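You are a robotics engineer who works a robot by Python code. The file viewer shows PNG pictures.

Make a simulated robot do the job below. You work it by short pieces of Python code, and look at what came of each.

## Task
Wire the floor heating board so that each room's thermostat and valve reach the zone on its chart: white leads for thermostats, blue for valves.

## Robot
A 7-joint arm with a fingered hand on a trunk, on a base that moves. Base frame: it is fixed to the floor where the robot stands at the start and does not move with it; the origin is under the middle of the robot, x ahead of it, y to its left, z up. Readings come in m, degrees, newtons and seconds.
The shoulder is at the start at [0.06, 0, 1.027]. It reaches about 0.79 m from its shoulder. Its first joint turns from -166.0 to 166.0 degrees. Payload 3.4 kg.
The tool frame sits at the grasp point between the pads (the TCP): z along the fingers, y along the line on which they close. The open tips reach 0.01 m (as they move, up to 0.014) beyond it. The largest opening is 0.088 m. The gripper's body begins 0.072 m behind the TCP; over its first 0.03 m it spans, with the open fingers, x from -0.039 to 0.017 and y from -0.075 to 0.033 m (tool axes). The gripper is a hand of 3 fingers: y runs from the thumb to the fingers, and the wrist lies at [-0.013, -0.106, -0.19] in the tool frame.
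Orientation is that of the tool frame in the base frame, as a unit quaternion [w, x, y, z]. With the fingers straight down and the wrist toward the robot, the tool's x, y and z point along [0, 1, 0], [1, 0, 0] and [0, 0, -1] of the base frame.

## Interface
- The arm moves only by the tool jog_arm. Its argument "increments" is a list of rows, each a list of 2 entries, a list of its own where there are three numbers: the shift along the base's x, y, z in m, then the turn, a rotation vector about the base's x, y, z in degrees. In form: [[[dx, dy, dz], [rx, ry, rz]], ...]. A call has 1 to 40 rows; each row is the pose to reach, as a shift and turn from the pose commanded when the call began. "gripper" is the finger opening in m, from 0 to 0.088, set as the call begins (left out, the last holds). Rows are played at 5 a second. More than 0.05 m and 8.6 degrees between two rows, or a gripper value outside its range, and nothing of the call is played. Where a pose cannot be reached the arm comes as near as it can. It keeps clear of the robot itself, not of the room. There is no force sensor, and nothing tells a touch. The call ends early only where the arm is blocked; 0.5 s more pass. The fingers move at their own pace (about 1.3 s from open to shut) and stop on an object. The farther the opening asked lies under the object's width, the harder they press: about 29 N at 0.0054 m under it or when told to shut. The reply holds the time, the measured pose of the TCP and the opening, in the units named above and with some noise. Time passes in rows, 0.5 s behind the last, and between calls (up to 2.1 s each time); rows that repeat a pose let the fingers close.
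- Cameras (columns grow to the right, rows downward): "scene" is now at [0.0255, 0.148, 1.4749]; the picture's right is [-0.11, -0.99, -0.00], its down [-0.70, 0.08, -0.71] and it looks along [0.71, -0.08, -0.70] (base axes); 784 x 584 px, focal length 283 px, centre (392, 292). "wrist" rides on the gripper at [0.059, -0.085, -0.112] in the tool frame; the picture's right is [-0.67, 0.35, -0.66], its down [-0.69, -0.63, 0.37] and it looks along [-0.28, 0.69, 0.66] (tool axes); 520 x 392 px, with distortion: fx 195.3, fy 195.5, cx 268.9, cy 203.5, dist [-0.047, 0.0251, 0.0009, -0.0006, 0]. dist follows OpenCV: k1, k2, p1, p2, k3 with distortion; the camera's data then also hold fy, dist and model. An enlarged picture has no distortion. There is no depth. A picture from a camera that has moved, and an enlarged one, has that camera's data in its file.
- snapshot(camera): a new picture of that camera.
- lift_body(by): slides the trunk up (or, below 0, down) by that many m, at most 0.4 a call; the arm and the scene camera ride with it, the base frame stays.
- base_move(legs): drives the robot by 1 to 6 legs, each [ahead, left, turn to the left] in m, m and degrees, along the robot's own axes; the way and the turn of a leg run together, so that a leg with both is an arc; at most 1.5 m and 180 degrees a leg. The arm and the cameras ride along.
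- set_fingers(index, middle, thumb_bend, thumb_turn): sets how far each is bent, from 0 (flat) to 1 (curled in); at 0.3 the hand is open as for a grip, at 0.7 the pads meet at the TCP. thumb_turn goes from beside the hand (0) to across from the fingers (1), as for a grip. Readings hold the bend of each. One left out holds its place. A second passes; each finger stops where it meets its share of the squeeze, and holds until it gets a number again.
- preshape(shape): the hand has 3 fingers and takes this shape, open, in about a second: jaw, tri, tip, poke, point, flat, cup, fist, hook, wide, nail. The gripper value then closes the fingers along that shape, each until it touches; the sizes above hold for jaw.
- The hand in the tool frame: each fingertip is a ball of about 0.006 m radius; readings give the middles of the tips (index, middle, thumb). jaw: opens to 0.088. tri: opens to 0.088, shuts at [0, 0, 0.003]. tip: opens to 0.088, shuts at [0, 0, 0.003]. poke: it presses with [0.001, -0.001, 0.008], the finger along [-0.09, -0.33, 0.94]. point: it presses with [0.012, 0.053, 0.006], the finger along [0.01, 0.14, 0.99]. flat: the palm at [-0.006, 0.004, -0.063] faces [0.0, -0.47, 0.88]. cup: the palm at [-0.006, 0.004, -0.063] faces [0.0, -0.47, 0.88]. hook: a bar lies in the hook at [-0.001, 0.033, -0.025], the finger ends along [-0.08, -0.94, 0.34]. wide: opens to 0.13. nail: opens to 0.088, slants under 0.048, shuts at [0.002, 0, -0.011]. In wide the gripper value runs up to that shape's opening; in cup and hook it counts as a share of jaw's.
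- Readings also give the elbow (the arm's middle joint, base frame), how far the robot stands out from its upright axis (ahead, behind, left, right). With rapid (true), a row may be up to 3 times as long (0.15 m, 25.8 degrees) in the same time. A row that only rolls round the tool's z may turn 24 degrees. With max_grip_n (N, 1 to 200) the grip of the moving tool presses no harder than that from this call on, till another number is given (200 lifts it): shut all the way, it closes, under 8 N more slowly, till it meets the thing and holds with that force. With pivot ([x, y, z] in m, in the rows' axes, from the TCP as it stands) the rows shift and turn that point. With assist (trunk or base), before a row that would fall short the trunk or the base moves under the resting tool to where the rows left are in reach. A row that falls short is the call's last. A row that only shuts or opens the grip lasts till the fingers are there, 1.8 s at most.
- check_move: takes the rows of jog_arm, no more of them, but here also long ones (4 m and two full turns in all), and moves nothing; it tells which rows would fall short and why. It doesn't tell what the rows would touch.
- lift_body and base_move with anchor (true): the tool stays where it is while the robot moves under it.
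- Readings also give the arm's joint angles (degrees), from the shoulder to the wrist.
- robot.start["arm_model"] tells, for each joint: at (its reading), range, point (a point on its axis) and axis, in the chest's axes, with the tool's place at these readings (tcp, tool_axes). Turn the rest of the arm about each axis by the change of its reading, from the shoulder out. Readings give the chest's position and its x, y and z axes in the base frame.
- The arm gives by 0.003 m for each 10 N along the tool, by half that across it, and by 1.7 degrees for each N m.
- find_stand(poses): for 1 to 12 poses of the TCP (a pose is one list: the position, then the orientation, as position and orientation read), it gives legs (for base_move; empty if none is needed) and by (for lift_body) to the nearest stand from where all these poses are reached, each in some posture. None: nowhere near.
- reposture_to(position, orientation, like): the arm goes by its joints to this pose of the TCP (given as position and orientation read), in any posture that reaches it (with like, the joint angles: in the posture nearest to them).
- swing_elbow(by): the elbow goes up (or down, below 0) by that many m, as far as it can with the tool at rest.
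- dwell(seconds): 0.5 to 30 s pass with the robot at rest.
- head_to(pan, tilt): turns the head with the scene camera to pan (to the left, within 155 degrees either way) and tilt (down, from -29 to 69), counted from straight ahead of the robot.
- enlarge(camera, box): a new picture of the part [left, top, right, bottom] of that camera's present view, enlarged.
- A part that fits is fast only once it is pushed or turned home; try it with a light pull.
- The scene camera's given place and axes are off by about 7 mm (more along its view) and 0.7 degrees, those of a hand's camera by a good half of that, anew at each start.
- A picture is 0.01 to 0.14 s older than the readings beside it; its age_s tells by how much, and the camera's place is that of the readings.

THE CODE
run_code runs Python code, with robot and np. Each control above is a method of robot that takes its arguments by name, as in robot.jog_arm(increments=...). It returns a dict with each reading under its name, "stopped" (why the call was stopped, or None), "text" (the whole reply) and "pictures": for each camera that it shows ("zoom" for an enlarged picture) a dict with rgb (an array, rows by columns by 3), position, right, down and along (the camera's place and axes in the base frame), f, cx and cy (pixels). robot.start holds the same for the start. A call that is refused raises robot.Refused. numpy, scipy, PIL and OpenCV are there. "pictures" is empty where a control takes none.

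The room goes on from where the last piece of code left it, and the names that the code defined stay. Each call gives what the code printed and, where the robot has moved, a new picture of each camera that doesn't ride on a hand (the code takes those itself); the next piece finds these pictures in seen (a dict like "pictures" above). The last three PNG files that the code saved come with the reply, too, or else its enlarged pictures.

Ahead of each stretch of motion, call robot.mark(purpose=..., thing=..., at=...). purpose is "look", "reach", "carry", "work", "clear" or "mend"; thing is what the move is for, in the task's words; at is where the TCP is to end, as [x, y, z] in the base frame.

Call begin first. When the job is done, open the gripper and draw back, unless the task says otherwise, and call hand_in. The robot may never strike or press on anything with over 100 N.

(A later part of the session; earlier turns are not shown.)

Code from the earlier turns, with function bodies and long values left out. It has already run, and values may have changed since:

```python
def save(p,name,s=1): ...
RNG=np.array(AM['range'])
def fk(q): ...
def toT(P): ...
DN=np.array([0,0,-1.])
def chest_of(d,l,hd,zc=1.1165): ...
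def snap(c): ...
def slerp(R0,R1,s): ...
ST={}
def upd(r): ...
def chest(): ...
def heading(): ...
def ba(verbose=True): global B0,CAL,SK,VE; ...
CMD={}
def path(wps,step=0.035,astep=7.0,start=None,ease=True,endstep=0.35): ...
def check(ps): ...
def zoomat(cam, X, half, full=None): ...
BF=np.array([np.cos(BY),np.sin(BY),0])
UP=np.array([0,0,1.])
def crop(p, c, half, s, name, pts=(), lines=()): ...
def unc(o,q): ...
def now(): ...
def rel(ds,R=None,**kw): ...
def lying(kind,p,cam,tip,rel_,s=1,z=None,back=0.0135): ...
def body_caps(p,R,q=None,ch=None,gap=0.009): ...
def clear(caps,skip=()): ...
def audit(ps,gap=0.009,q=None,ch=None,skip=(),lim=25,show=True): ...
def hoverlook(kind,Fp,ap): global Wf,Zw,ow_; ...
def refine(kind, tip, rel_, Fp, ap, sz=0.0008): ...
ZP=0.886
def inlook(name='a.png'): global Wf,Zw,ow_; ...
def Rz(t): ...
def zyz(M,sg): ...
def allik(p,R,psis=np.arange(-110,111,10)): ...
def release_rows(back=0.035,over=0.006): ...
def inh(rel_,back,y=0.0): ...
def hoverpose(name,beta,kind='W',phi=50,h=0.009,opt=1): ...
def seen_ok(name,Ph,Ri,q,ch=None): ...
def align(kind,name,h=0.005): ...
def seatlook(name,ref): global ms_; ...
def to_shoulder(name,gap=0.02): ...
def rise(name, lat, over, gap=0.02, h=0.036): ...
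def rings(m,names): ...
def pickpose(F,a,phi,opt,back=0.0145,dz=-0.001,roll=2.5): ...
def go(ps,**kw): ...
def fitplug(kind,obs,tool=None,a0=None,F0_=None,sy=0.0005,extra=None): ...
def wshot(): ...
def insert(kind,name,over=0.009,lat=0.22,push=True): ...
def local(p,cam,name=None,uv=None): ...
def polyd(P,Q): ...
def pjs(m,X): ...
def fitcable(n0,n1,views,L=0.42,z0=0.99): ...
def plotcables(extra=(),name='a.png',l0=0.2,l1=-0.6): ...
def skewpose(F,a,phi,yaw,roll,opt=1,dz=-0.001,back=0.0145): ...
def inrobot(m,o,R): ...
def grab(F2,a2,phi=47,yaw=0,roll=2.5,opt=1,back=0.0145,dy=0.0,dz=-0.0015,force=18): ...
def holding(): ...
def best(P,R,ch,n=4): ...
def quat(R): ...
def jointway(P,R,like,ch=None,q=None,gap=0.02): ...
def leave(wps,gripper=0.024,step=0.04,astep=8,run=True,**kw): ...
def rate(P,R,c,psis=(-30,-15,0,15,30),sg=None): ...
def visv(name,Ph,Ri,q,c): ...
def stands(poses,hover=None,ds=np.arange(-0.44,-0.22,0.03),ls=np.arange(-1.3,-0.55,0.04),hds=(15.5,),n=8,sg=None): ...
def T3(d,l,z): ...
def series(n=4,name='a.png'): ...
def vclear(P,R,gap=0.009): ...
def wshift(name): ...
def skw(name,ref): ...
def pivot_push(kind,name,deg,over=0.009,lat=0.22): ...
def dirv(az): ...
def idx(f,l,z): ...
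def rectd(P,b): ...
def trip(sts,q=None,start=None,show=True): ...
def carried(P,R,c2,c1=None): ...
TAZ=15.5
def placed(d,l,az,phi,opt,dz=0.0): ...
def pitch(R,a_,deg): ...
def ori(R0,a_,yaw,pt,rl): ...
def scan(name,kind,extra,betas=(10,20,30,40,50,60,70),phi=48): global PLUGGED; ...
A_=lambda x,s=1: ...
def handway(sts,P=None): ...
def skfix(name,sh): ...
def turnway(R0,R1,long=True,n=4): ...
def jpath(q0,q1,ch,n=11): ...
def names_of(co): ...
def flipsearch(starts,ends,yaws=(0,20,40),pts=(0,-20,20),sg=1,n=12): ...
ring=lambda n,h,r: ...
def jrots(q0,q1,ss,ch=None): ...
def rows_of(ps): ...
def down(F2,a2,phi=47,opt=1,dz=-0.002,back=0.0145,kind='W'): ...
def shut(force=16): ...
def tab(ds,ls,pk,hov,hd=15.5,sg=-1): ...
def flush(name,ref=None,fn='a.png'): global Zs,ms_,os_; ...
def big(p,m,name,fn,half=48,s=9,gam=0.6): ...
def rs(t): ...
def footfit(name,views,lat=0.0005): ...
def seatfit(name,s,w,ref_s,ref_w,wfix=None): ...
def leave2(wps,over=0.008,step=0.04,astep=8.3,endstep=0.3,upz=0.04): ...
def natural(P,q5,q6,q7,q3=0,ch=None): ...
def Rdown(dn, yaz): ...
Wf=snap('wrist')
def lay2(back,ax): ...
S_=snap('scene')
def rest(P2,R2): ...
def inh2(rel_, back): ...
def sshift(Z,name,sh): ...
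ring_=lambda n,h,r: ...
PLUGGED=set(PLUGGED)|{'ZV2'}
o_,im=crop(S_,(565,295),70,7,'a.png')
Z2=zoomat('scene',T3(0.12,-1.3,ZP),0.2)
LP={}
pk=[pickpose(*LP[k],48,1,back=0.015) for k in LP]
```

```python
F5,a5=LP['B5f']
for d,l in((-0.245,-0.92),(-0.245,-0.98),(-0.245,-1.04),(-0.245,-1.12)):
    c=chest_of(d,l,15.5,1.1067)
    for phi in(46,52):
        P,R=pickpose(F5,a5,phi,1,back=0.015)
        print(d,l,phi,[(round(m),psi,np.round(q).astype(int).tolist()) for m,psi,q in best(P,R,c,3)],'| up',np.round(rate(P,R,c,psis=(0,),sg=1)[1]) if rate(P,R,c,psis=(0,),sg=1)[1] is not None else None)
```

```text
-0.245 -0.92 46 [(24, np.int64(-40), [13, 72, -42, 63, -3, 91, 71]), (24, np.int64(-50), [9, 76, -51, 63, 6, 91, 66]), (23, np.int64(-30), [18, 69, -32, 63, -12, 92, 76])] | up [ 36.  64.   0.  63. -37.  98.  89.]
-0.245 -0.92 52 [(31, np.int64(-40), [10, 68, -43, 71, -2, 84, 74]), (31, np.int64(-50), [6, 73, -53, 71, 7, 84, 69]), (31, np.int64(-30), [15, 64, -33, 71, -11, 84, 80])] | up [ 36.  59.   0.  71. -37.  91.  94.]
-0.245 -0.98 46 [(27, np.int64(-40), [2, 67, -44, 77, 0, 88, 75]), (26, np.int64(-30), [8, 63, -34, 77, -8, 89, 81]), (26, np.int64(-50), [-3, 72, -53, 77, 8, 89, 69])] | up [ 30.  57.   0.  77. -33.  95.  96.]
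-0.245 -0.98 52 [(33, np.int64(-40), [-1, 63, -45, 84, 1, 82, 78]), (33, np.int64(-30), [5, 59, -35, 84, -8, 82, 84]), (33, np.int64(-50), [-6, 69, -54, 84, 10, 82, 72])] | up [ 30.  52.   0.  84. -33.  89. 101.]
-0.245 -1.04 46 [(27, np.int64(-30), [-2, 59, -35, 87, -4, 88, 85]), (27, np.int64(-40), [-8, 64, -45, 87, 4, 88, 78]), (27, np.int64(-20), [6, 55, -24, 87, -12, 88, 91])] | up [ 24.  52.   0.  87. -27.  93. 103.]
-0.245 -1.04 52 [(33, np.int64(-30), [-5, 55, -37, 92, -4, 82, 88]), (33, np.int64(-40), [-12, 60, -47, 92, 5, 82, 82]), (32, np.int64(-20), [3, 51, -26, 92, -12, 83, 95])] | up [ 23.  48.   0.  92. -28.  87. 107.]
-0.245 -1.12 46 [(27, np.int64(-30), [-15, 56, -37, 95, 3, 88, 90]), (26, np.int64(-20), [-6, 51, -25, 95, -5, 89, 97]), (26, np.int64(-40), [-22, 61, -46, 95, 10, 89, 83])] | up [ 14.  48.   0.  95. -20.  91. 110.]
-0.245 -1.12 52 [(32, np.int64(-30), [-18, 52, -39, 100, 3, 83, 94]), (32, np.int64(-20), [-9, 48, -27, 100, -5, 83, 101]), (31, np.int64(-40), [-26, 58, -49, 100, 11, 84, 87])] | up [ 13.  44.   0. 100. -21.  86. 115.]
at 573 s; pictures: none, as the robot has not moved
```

```python
for d in(-0.245,):
  for l in(-0.84,-0.86,-0.88,-0.9):
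    c=chest_of(d,l,15.5,1.1067);P,R=pickpose(F5,a5,49,1,back=0.015)
    r_=rate(P,R,c,psis=(0,),sg=1);r2=rate(P+UP*0.04,R,c,psis=(0,),sg=1);print(d,l,round(r_[0]),None if r_[1] is None else np.round(r_[1]),round(r2[0]))
tab([-0.245],[-0.84,-0.86,-0.88,-0.9],[pickpose(*LP['B4f'],48,1,back=0.015)],[('ZV3',(50,60,65)),('V3',(60,70,80)),('ZV4',(50,60))],sg=1)
print(toT(chest()[0]),heading())
Z1=zoomat('scene',SK['ZV3']+UP*0.01-BF*0.05,0.16);save(Z1,'a.png')
```

```text
-0.245 -0.84 13 [ 43.  78.   0.  36. -43. 102.  78.] 11
-0.245 -0.86 16 [ 41.  72.   0.  47. -41.  99.  82.] 14
-0.245 -0.88 18 [ 39.  68.   0.  55. -40.  97.  86.] 15
-0.245 -0.9 19 [ 38.  64.   0.  62. -38.  96.  89.] 17
-0.245 -0.84 [61] ZV3 50:51/4/40 60:60/5/49 65:64/5/45 | V3 60:47/4/57 70:55/6/57 80:49/7/61 | ZV4 50:62/5/43 60:61/6/53
-0.245 -0.86 [61] ZV3 50:48/4/39 60:57/4/47 65:62/5/52 | V3 60:42/4/55 70:51/5/63 80:52/7/58 | ZV4 50:58/5/42 60:63/5/43
-0.245 -0.88 [59] ZV3 50:45/4/38 60:53/4/45 65:58/5/50 | V3 60:38/4/54 70:48/5/61 80:53/6/55 | ZV4 50:54/5/40 60:64/5/49
-0.245 -0.9 [55] ZV3 50:42/4/36 60:50/4/44 65:55/4/48 | V3 60:35/3/52 70:44/4/60 80:51/6/59 | ZV4 50:51/4/39 60:60/5/47
[-0.2611 -0.6811] 15.545586972308834
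at 573 s; pictures: a.png
```

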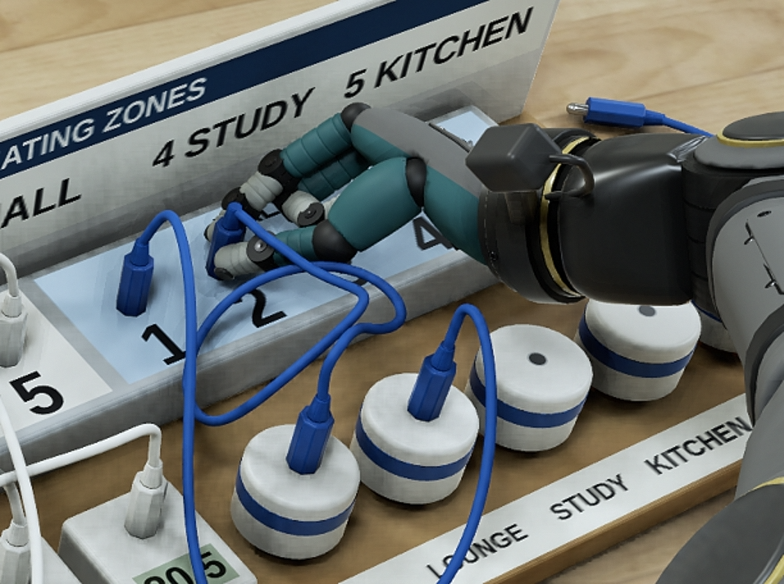

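```python
ch=chest();q0=np.array(ST['joint angles']);c2=chest_of(-0.25,-0.865,15.5,ch[0][2])
Pp,Rp=pickpose(F5,a5,48,1,back=0.015)
Pc,Rc=carried(Pp+UP*0.13,Rp,c2);m_,qP=rate(Pc,Rc,ch,psis=(-15,0),sg=1);print(m_,np.round(qP),toT(Pc))
Rs=jrots(q0,qP,[0.2,0.6])
ps=leave2([(T3(0.27,-1.03,1.08),Rs[0]),(T3(0.15,-1.05,1.08),Rs[1]),(Pc,Rc)],over=0.008)
Q=audit(ps,gap=0.022,skip=('ZV2',));print(np.round(Q[::3]));print(check(ps))
lg=trip([(-0.25,-0.865,15.5)],q=Q[-1])
```

```text
5.665568153857109 [ 33.  60. -17.  47. -31. 107.  68.] [ 0.0567 -1.05  ]
rows 26 end q [ 31.  60. -21.  47. -27. 106.  67.] err 0.0465 margin 0 max dq 25 min|q6| 57 {'ctl': (5.1, 'tip', 0), 'sign': (20.3, 'finger', 0), 'plugV2': (20.1, 'flange', 0)}
[[ 55.  73.  23.  45.  44.  57. -37.]
 [ 55.  74.  22.  41.  43.  61. -34.]
 [ 50.  79.  17.  11.  37.  80. -13.]
 [ 53.  72.  14.  11.  22.  98.   1.]
 [ 51.  68.  11.  11.   6. 107.  12.]
 [ 49.  68.  10.  11. -10. 115.  20.]
 [ 46.  68.   7.  11. -25. 115.  31.]
 [ 41.  59.  -4.  34. -29. 109.  49.]
 [ 33.  59. -18.  46. -29. 106.  65.]]
would fall short: row 8, 9, 10, 11, 12, 13, 14, 15, 16, 17, 18, 19, 20 (row 8: the arm is stretched; short by 0.039 m and 7.0 degrees; another posture of the arm reaches the last pose; with assist the robot looks for a place from which the rows are in reach)
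fingertips at the last pose, as now bent (base frame): [[0.552, -0.468, 1.016], [0.584, -0.468, 1.059], [0.56, -0.452, 1.016]]
[[0.011, -0.184, -0.046]] {'table1': 0.04, 'table2': 0.857, 'cupboard': 0.828, 'pole': 0.688}
at 573 s; pictures: scene
```

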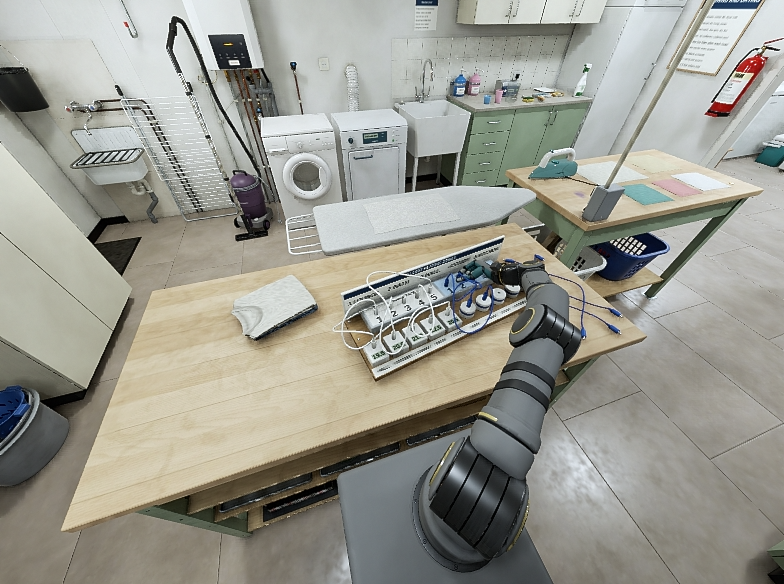

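```python
def jway(q0,q1,ss,bump=(0,0,0,0,0,0,0),ch=None):
    ch=ch or chest();out=[]
    for s in ss:
        q=q0+(q1-q0)*s+np.array(bump)*np.sin(np.pi*s);p,R,_,_=fk(q);out.append((ch[1]@p+ch[0],ch[1]@R))
    return out
Pc,Rc=carried(Pp+UP*0.09,Rp,c2);m_,qP=rate(Pc,Rc,ch,psis=(-15,0),sg=1);print(m_,np.round(qP),toT(Pc))
pre,bk=release_rows(over=0.008);up=(bk[0]+UP*0.02-BF*0.005,bk[1])
qb=audit(pre+path([bk,up],start=pre[-1]),gap=0.022,skip=('ZV2',))[-1]
W=jway(qb,qP,[0.2,0.4,0.6,0.8],bump=(0,-22,0,8,0,-8,0))
print([(np.round(toT(p),2).tolist(),round(float(p[2]),2)) for p,R in W])
ps=pre+path([bk,up]+W+[(Pc,Rc)],step=0.04,astep=8.3,start=pre[-1],endstep=0.3)
Q=audit(ps,gap=0.022,skip=('ZV2',),lim=45);print(np.round(Q[::3]));print(check(ps))
print([min(v[0] for k,v in clear(body_caps(p,R,gap=0.022)).items()) for p,R in ps])
```

```text
9.30758595648895 [ 33.  63. -17.  48. -29. 103.  72.] [ 0.0568 -1.05  ]
rows 7 end q [ 56.  72.  22.  38.  42.  65. -31.] err 0.0000 margin 34 max dq 5 min|q6| 57 {'ctl': (5.1, 'tip', 0), 'sign': (20.3, 'finger', 0), 'plugV2': (20.1, 'flange', 0)}
[([0.29, -0.98], 1.03), ([0.25, -0.99], 1.05), ([0.19, -1.02], 1.04), ([0.12, -1.04], 1.01)]
rows 24 end q [ 25.  67. -37.  48. -14. 101.  65.] err 0.0000 margin 14 max dq 8 min|q6| 57 {'board': (37.4, 'tip', 0), 'ctl': (5.1, 'tip', 0), 'sign': (20.3, 'finger', 0), 'valves': (30.6, 'flange', 0), 'plugZV1': (29.1, 'tip', 0), 'plugV2': (20.1, 'flange', 0)}
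[[ 55.  73.  23.  45.  44.  57. -37.]
 [ 55.  74.  22.  41.  43.  61. -34.]
 [ 54.  62.  16.  44.  37.  65. -21.]
 [ 46.  49.   4.  50.  24.  70.   1.]
 [ 40.  45.  -6.  52.  11.  77.  20.]
 [ 35.  47. -15.  53.   1.  84.  35.]
 [ 31.  54. -24.  52.  -7.  91.  49.]
 [ 26.  62. -32.  50. -13.  97.  62.]]
every row is in reach
fingertips at the last pose, as now bent (base frame): [[0.552, -0.468, 0.976], [0.584, -0.468, 1.019], [0.56, -0.452, 0.976]]
[2.8, 2.9, 3.4, 8.1, 20.7, 33.0, 46.9, 59.6, 72.1, 72.5, 68.4, 63.5, 61.9, 65.4, 73.4, 83.9, 92.6, 100.3, 106.6, 100.1, 82.9, 70.3, 63.9, 61.5]
at 573 s; pictures: scene
```

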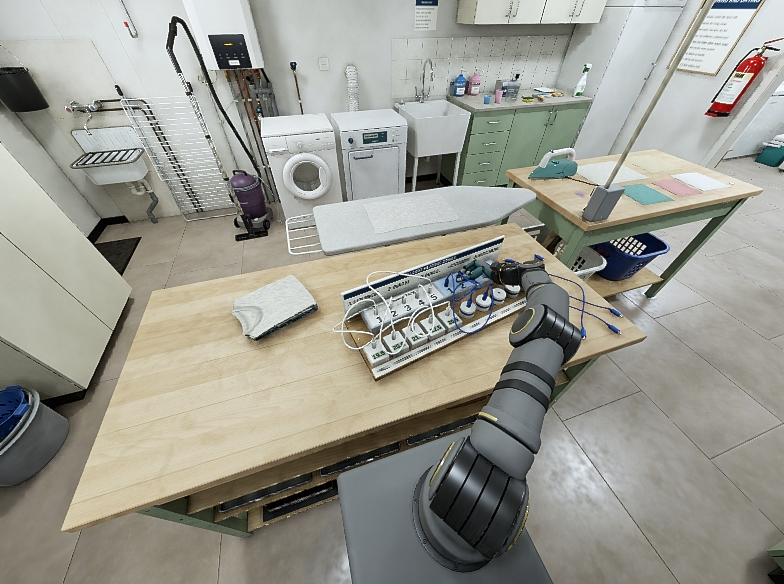

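```python
W=jway(qb,qP,[0.2,0.4,0.6,0.8],bump=(0,-26,0,8,0,-8,0));W[0]=(W[0][0]+UP*0.01,W[0][1])
ps=pre+path([bk,up]+W+[(Pc,Rc)],step=0.04,astep=8.3,start=pre[-1],endstep=0.3)
robot.mark(purpose='clear',thing='blue bath valve lead in zone 2',at=Pc.tolist())
go(ps,gripper=0.022)
flush('ZV2','ZV3','a.png');save(zoomat('scene',SK['ZV2']+UP*0.01-BF*0.05,0.16),'b.png')
```

```text
t 578.4 rows 24 stop None pos [ 0.5577 -0.4595  0.9791] err mm [0.3 2.  1.2] deg 0.3 gap 0.0239 q [26.0, 65.3, -32.9, 49.3, -16.6, 100.9, 66.6]
scene socket shift mm [-0.6502 -0.1343]
at 578 s; pictures: scene, a.png, b.png
```

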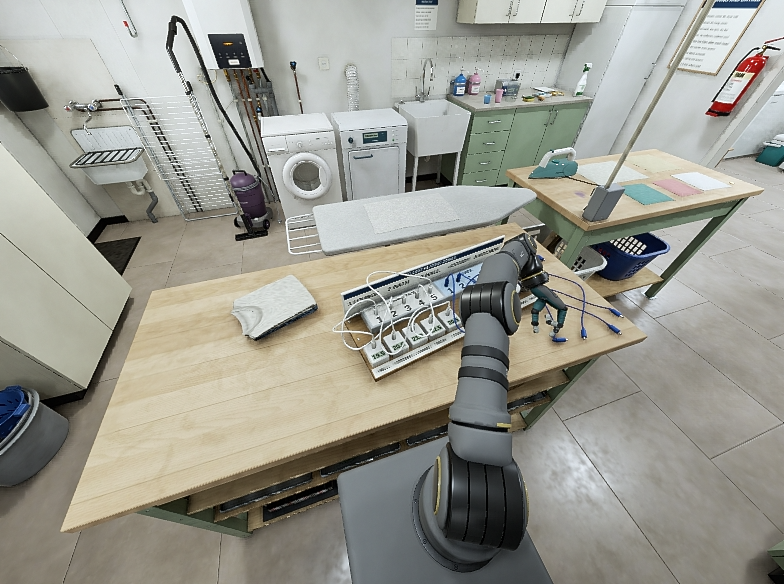

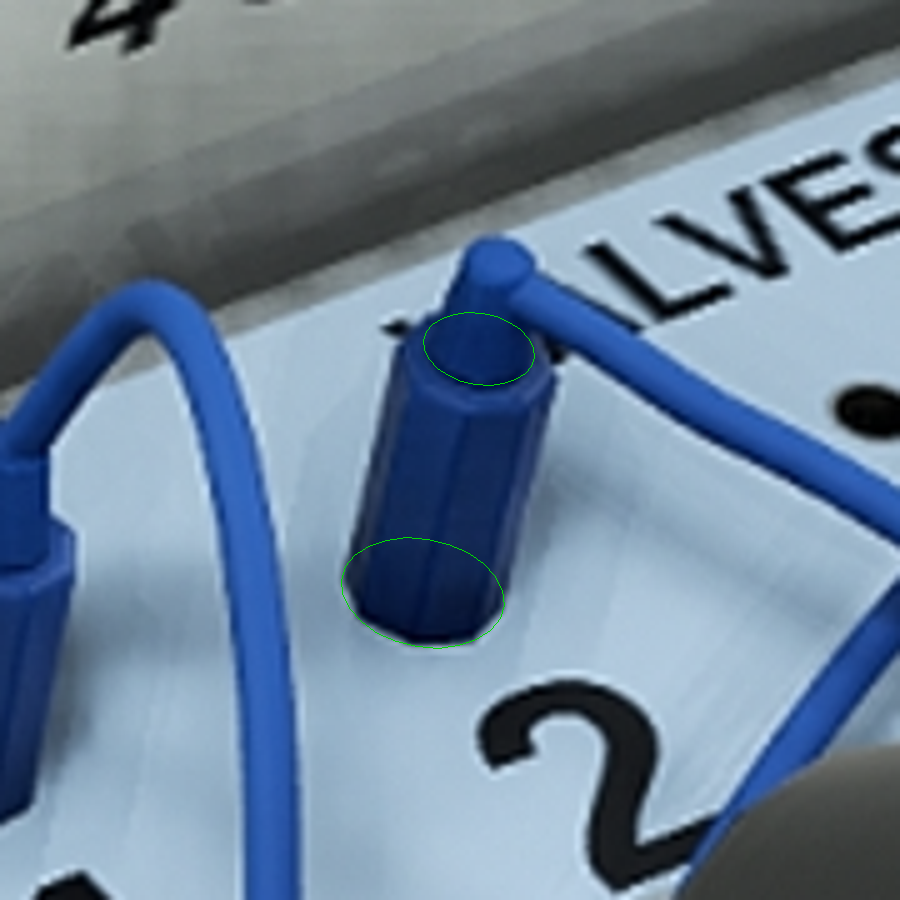

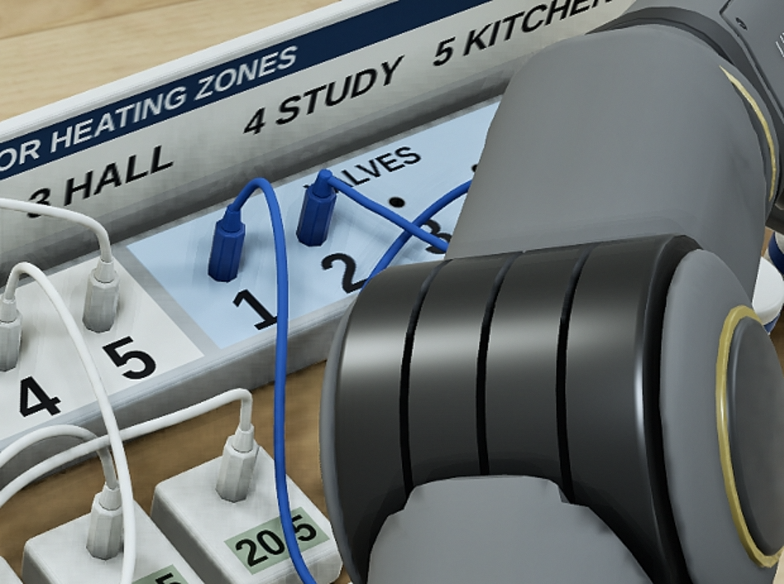

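```python
robot.mark(purpose='reach',thing='blue lead for the hall valve, front plug',at=Pp.tolist())
lg=trip([(-0.25,-0.865,15.5)]);r=upd(robot.base_move(legs=lg));print(r['stopped'],r['position'],toT(chest()[0]),heading());now()
Zs=zoomat('scene',F5,0.06);save(Zs,'a.png');save(zoomat('scene',SK['ZV3']+UP*0.01-BF*0.05,0.16),'b.png');save(snap('wrist'),'w.png',2)
```

```text
[[0.011, -0.185, -0.051]] {'table1': 0.04, 'table2': 0.857, 'cupboard': 0.828, 'pole': 0.69}
None [0.617, -0.6313, 0.9787] [-0.2492 -0.8637] 15.551100000500893
at 580 s; pictures: scene, a.png, b.png, w.png
```

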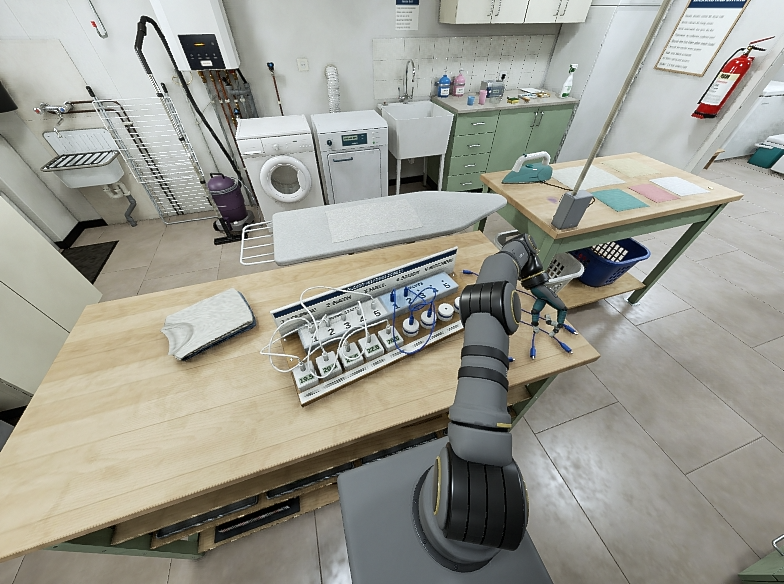

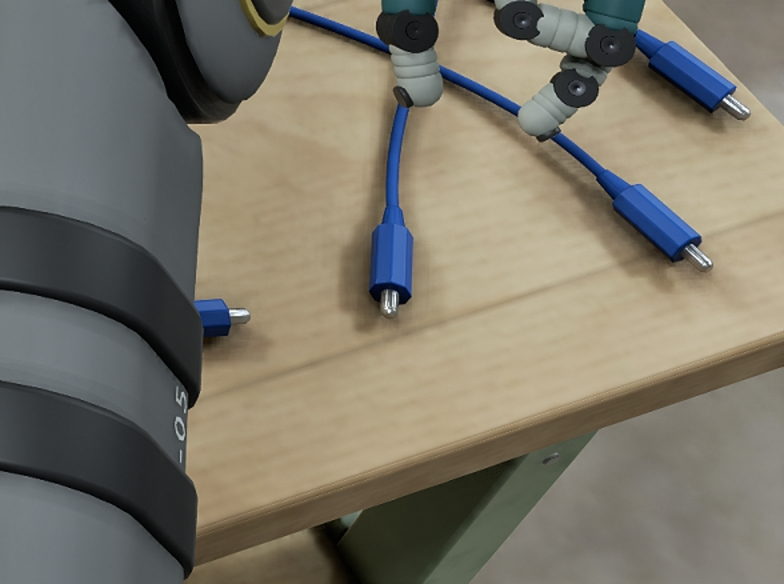

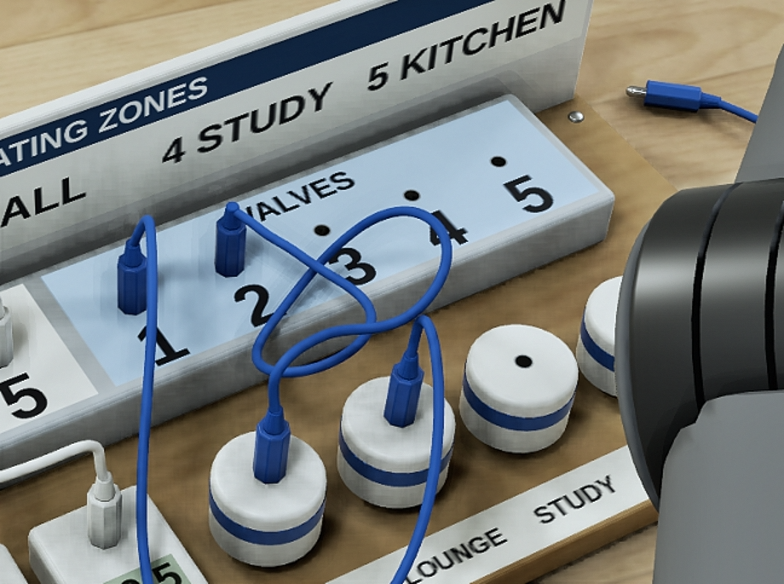

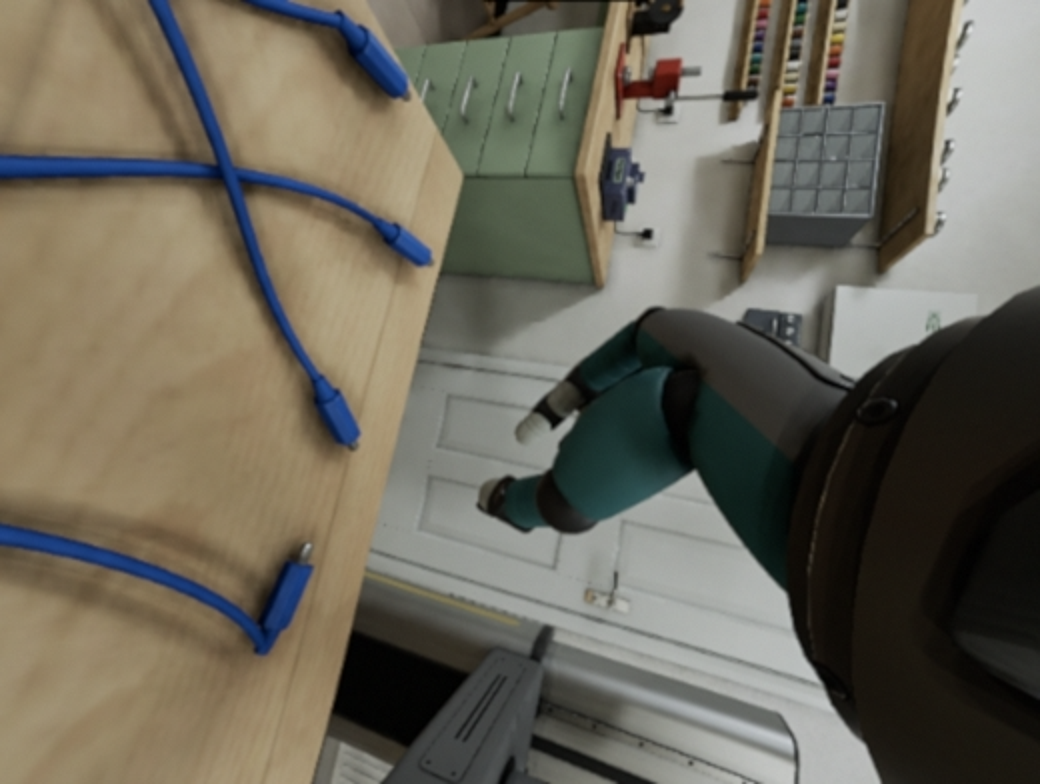

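```python
Fp,ap,az=lying('B',Zs,'scene',(389,310),(394,208));print(Fp-F5)
Pp,Rp=pickpose(Fp,ap,48,1,back=0.015)
ps=path([(Pp+UP*0.03,Rp)],step=0.025);audit(ps+[(Pp,Rp)],gap=0.022);go(ps)
hoverlook('B',Fp,ap)
```

```text
len 0.0437 (model 0.0425) az 156.5 face [ 0.6015 -0.6294  0.886 ] table [ 0.0543 -1.2237]
[ 0.     -0.0001  0.    ]
rows 5 end q [ 27.  78. -34.  44. -11.  96.  71.] err 0.0000 margin 15 max dq 4 min|q6| 96 {'table': (-1.2, 'tip', 4)}
t 581.5 rows 4 stop None pos [ 0.6164 -0.6361  0.9186] err mm [-0.6 -0.1  1.2] deg 0.3 gap 0.0239 q [27.5, 72.5, -31.4, 47.1, -14.7, 97.2, 70.3]
at 582 s; pictures: scene, a.png
```

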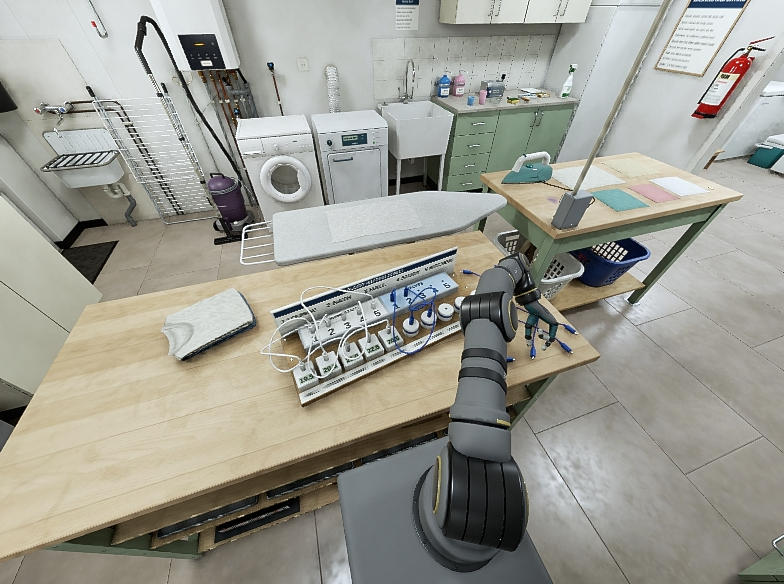

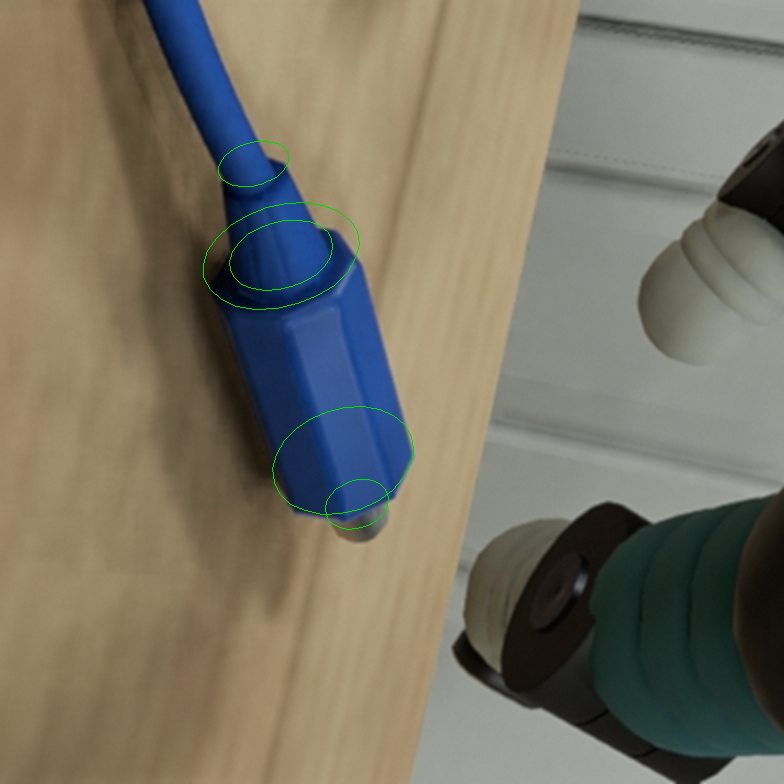

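```python
F2,a2=refine('B',(359,513),(254,177),Fp,ap)
Pp,Rp=pickpose(F2,a2,46,1,back=0.0155,dz=-0.002);print({k:v for k,v in clear(body_caps(Pp,Rp,gap=0.022)).items() if v[0]<30})
now();go(path([(Pp+UP*0.014,Rp),(Pp,Rp)],step=0.015,endstep=0.25))
r=rel([(0,0,0)]*3,gripper=0.0,max_grip_n=14);inlook('a.png')
if holding():
    robot.mark(purpose='carry',thing='blue lead for the hall valve, to zone 3',at=hoverpose('ZV3',62,'B',50)[0].tolist())
    rel([(0,0,0.003),(0,0,0.01),(0,0,0.02)]);inlook('b.png');holding()
```

```text
shift mm [-0.4903  0.7293  0.2402] daz 0.4 res [-0.1 -0.1  0.  -0.1 -0.4  0.6  0.3  0.2]
{'board': (28.5, 'cam'), 'valves': (27.1, 'cam'), 'table': (-2.0, 'tip')}
t 582.9 rows 4 stop None pos [ 0.6172 -0.6363  0.888 ] err mm [ 0.1 -0.9  1.4] deg 0.7 gap 0.0236 q [30.5, 80.9, -30.6, 37.0, -14.1, 101.0, 70.0]
t 584.2 rows 3 stop None pos [ 0.6159 -0.6374  0.8889] err mm [-1.2 -2.   2.3] deg 0.9 gap 0.0028 q [30.4, 80.9, -30.7, 37.1, -14.4, 101.0, 70.1]
tips apart 0.0198 [0.0005 0.01   0.0051] [-0.0024 -0.0098  0.0033]
t 585.5 rows 3 stop None pos [ 0.617  -0.6388  0.9058] err mm [-0.1 -3.4 -0.8] deg 0.7 gap 0.0021 q [29.8, 77.9, -31.2, 39.5, -14.7, 101.1, 68.9]
tips apart 0.0202 [-0.0004  0.0099  0.0038] [-0.0011 -0.0103  0.0021]
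at 586 s; pictures: scene, a.png, b.png
```

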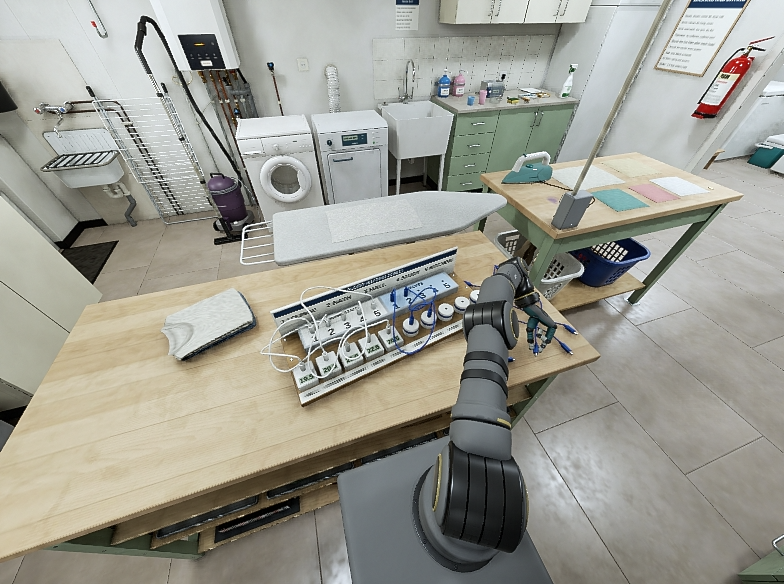

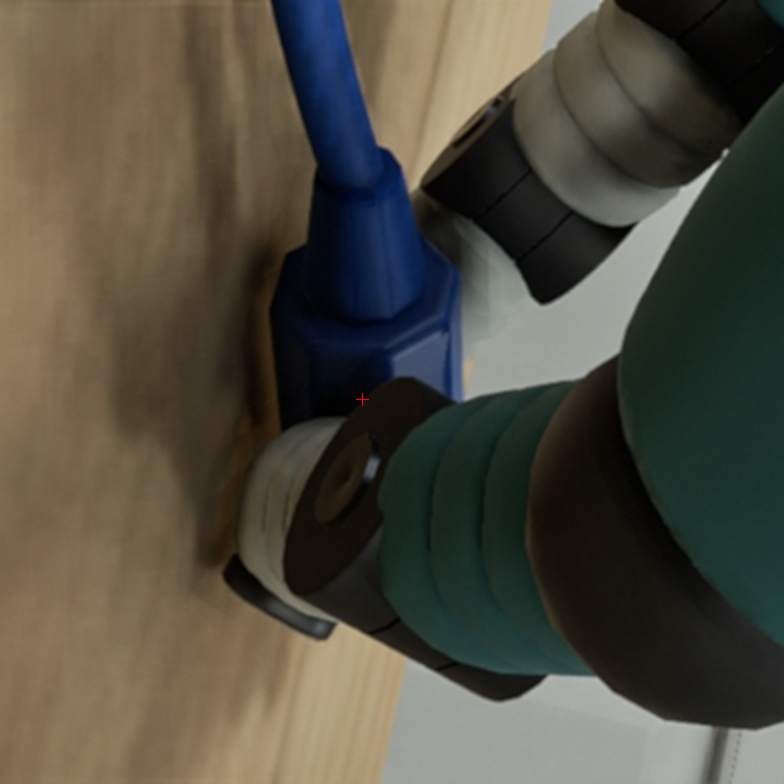

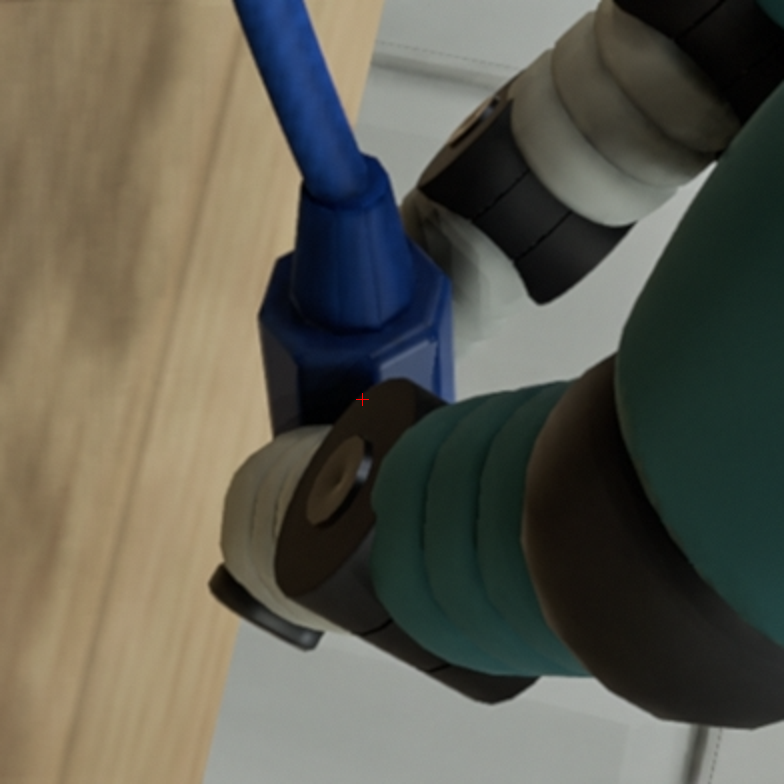

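```python
inh2((343,183),(354,295));q0=np.array(ST['joint angles']);ch=chest()
PA=T3(0.17,-1.24,1.36)
for q5,q6,q7 in((0,70,30),(0,60,10),(0,50,0),(0,80,40)):
    R_,q_,c_=natural(PA,q5,q6,q7);print(np.round(q_),'%.6f'%c_,'pin',np.round(R_@np.array([-0.743,0,0.669]),2),'down in tool',np.round(R_.T@DN,2))
RA,qA,_=natural(PA,0,60,10)
Rs=jrots(q0,qA,[0.1,0.45,0.8])
ps=path([(T3(0.065,-1.23,0.98),Rs[0]),(T3(0.1,-1.245,1.12),Rs[1]),(T3(0.15,-1.25,1.26),Rs[2]),(PA,RA)],step=0.035)
Q=audit(ps);print(np.round(Q[::2]));print(check(ps))
```

```text
phi 46.5 yaw -0.8 pinch behind face 0.0147 off -0.0004 y -0.0001 [-0.4 -0.1 -0.1  0.   0.1 -0. ]
[49. 18.  0. 44.  0. 70. 30.] 0.000000 pin [-0.32 -0.32 -0.89] down in tool [-0.37 -0.11  0.92]
[49. 13.  0. 54.  0. 60. 10.] 0.000000 pin [-0.26 -0.62 -0.74] down in tool [-0.14 -0.27  0.95]
[48.  7.  0. 64.  0. 50.  0.] 0.000000 pin [-0.19 -0.76 -0.62] down in tool [ 0.   -0.38  0.93]
[50. 25.  0. 32.  0. 80. 40.] 0.000000 pin [-0.35 -0.14 -0.93] down in tool [-0.44  0.02  0.9 ]
rows 17 end q [ 33.  13. -22.  54.   8.  60.   7.] err 0.0000 margin 16 max dq 10 min|q6| 60 {}
[[ 27.  71. -32.  49. -14.  97.  67.]
 [ 25.  56. -33.  60. -13.  92.  60.]
 [ 24.  43. -33.  66. -12.  85.  51.]
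 [ 27.  36. -31.  64.  -7.  82.  42.]
 [ 29.  29. -29.  63.  -4.  79.  34.]
 [ 30.  23. -27.  62.  -1.  73.  27.]
 [ 32.  19. -24.  59.   4.  68.  18.]
 [ 32.  15. -23.  57.   6.  63.  11.]
 [ 33.  13. -22.  54.   8.  60.   7.]]
every row is in reach
fingertips at the last pose, as now bent (base frame): [[0.726, -0.623, 1.358], [0.698, -0.617, 1.404], [0.71, -0.611, 1.353]]
at 586 s; pictures: scene
```

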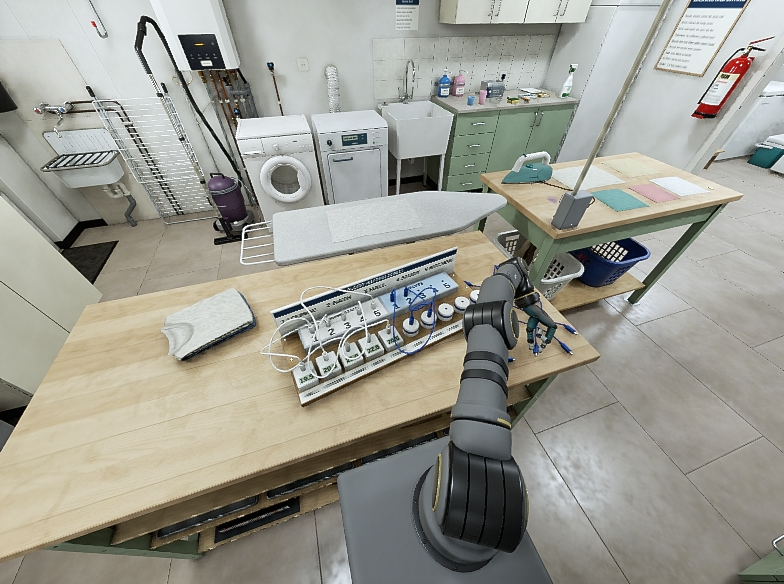

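```python
go(ps);holding();inlook('a.png')
save(zoomat('scene',T3(0.17,-1.24,1.05),0.33),'b.png');save(Wf,'w.png',2)
```

```text
t 589.7 rows 17 stop None pos [ 0.7187 -0.6169  1.3574] err mm [ 1.3 -2.8 -2.6] deg 0.5 gap 0.0032 q [35.8, 14.0, -17.5, 53.0, 6.2, 60.3, 7.8]
tips apart 0.0200 [0.0009 0.0097 0.0044] [-0.0011 -0.0103  0.0021]
at 591 s; pictures: scene, a.png, b.png, w.png
```

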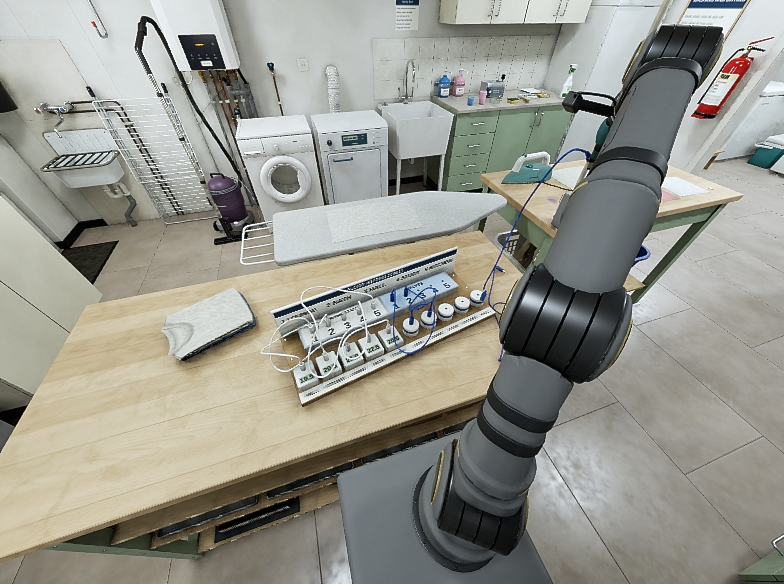

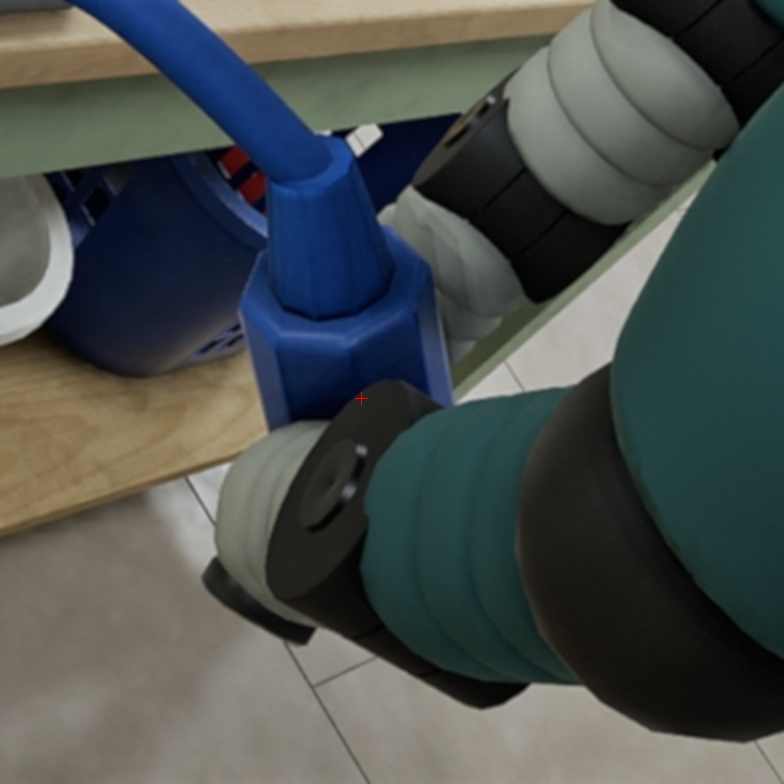

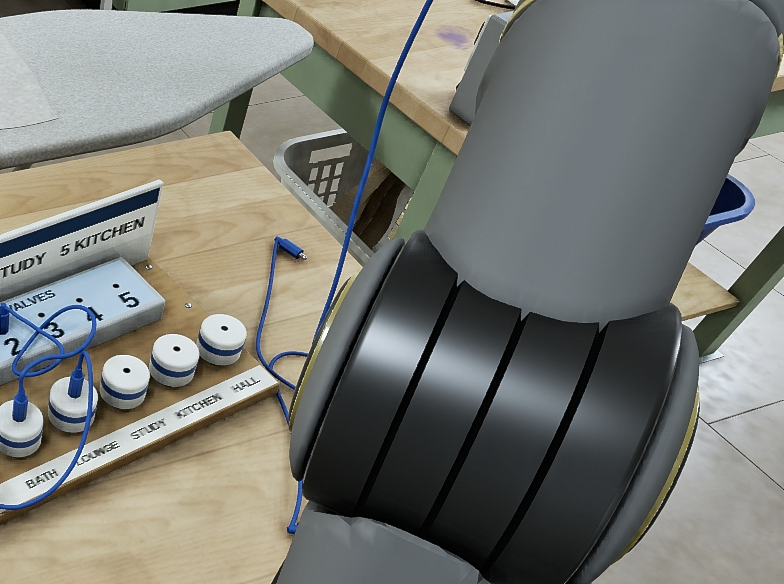

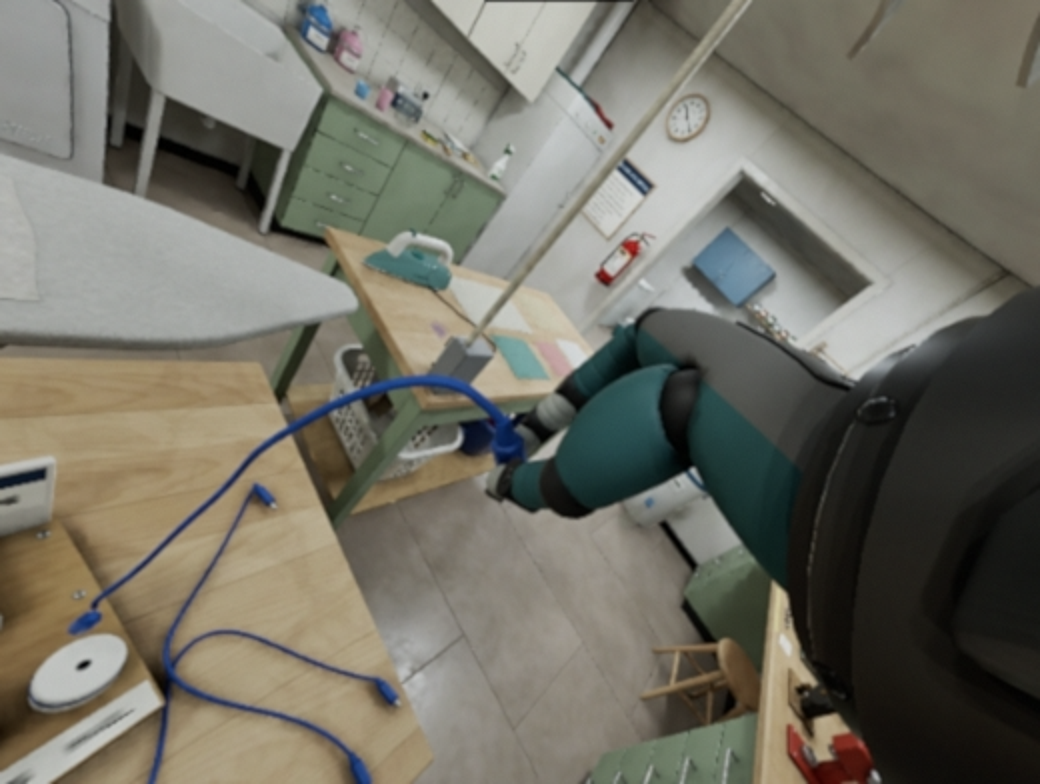

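```python
print(inh2((310,162),(336,285)))
q0=np.array(ST['joint angles']);Ph,Ri=hoverpose('ZV3',62,'B',52,h=0.012);m_,qI=rate(Ph,Ri,ch,psis=(0,15),sg=1);print(np.round(qI))
def arch(R,phi=52):
    t=R@np.array([np.sin(np.radians(phi)),0,-np.cos(np.radians(phi))]);n=R@np.array([np.cos(np.radians(phi)),-0.4,np.sin(np.radians(phi))])
    v=t*0.035+n*0.028;return np.array([v[0],v[1],0])
Wf=snap('wrist');Sf=snap('scene');save(Wf,'w.png',2);save(zoomat('scene',T3(0.2,-1.2,1.0),0.2,Sf),'b.png')
print(toT(CMD['p']+arch(CMD['R'])))
for s in(0.2,0.4,0.6):
    R_=jrots(q0,qI,[s])[0];P_=T3(0.06,-1.07,1.35);print(s,np.round(R_@np.array([-0.79,0,0.62]),2),toT(P_+arch(R_)),rate(P_,R_,ch,sg=1))
for q5,q6,q7 in((0,60,10),(10,65,0),(20,70,-10),(30,70,-20)):
    R_,q_,c_=natural(T3(0.06,-1.07,1.35),q5,q6,q7);print(np.round(q_),'%.6f'%c_,'pin',np.round(R_@np.array([-0.79,0,0.62]),2),'down in tool',np.round(R_.T@DN,2),toT(P_+arch(R_)))
```

```text
phi 54.1 yaw -5.6 pinch behind face 0.0153 off -0.0000 y -0.0000 [-0. -0. -0.  0.  0. -0.]
[ 0.9445 -0.0972  0.0153 -0.     -0.    ]
[ 34.  46.   0.  87.  84.  51. -59.]
[ 0.2004 -1.2053]
0.2 [-0.21 -0.61 -0.77] [ 0.0802 -1.0293] (np.float64(-9.881701077535183), array([ -73.6264,   28.3235, -152.3817,   88.1639,   45.8168,   83.9807,  -23.5908]))
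0.4 [-0.11 -0.49 -0.87] [ 0.0706 -1.028 ] (np.float64(7.208184696758593), array([ -47.7761,   21.7384, -135.2918,   79.6175,   59.4089,  101.1392,  -31.6678]))
0.6 [-0.05 -0.33 -0.95] [ 0.0634 -1.0306] (np.float64(16.571341565271894), array([ 68.1626,  -4.2955,  -0.    ,  74.9259,  47.1768,  98.4287, -24.0123]))
[ 43. -31.   0.  98.   0.  60.  10.] 0.000000 pin [-0.25 -0.68 -0.7 ] down in tool [-0.14 -0.27  0.95] [ 0.087  -1.0326]
[ 49. -28.   0.  94.  10.  65.   0.] 0.000000 pin [-0.22 -0.66 -0.72] down in tool [-0.16 -0.2   0.97] [ 0.0836 -1.0305]
[ 54. -25.   0.  91.  20.  70. -10.] 0.000000 pin [-0.16 -0.65 -0.75] down in tool [-0.19 -0.16  0.97] [ 0.0793 -1.0285]
[ 60. -25.   0.  94.  30.  70. -20.] 0.000000 pin [-0.06 -0.65 -0.77] down in tool [-0.22 -0.22  0.95] [ 0.0751 -1.0269]
at 594 s; pictures: w.png, b.png
```

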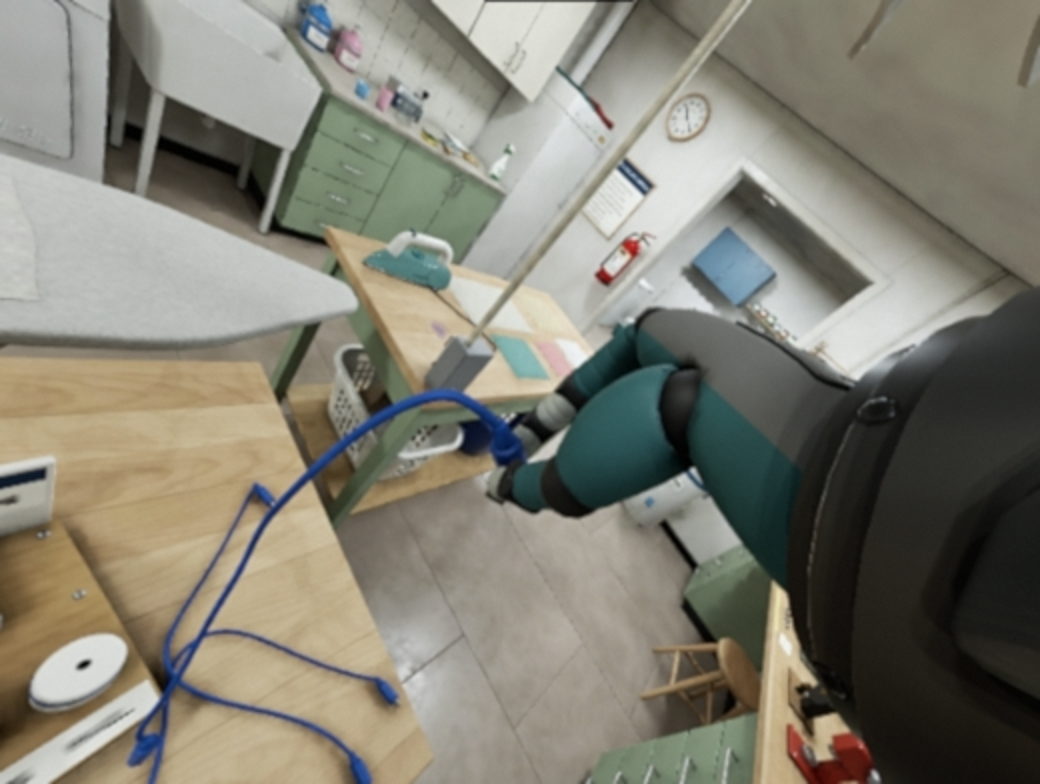

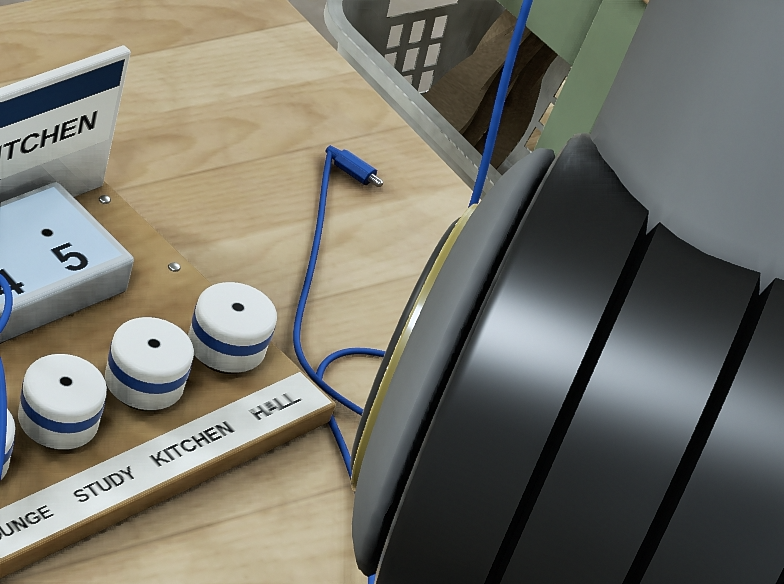

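```python
PB=T3(0.06,-1.08,1.29);RB,qB,_=natural(PB,20,70,-10);print(np.round(qB),np.round(RB.T@DN,2))
ps=path([(T3(0.1,-1.17,1.345),slerp(CMD['R'],RB,0.5)),(PB,RB)],step=0.022,astep=6);Q=audit(ps);go(ps)
Wf=snap('wrist');Sf=snap('scene');Z1=zoomat('scene',T3(0.08,-1.04,0.95),0.2,Sf);save(Wf,'w.png',2);save(Z1,'b.png');holding()
```

```text
[ 55. -22.   0.  98.  20.  70. -10.] [-0.23 -0.01  0.97]
rows 12 end q [ 34. -23. -14.  98.  10.  68.  -3.] err 0.0000 margin 47 max dq 4 min|q6| 61 {}
t 600.3 rows 12 stop None pos [ 0.5701 -0.4928  1.2885] err mm [ 1.6 -3.3 -1.5] deg 0.3 gap 0.0019 q [34.2, -22.1, -13.9, 97.5, 10.1, 67.9, -2.9]
tips apart 0.0204 [0.0004 0.0101 0.006 ] [-0.0011 -0.0103  0.0021]
at 601 s; pictures: scene, w.png, b.png
```

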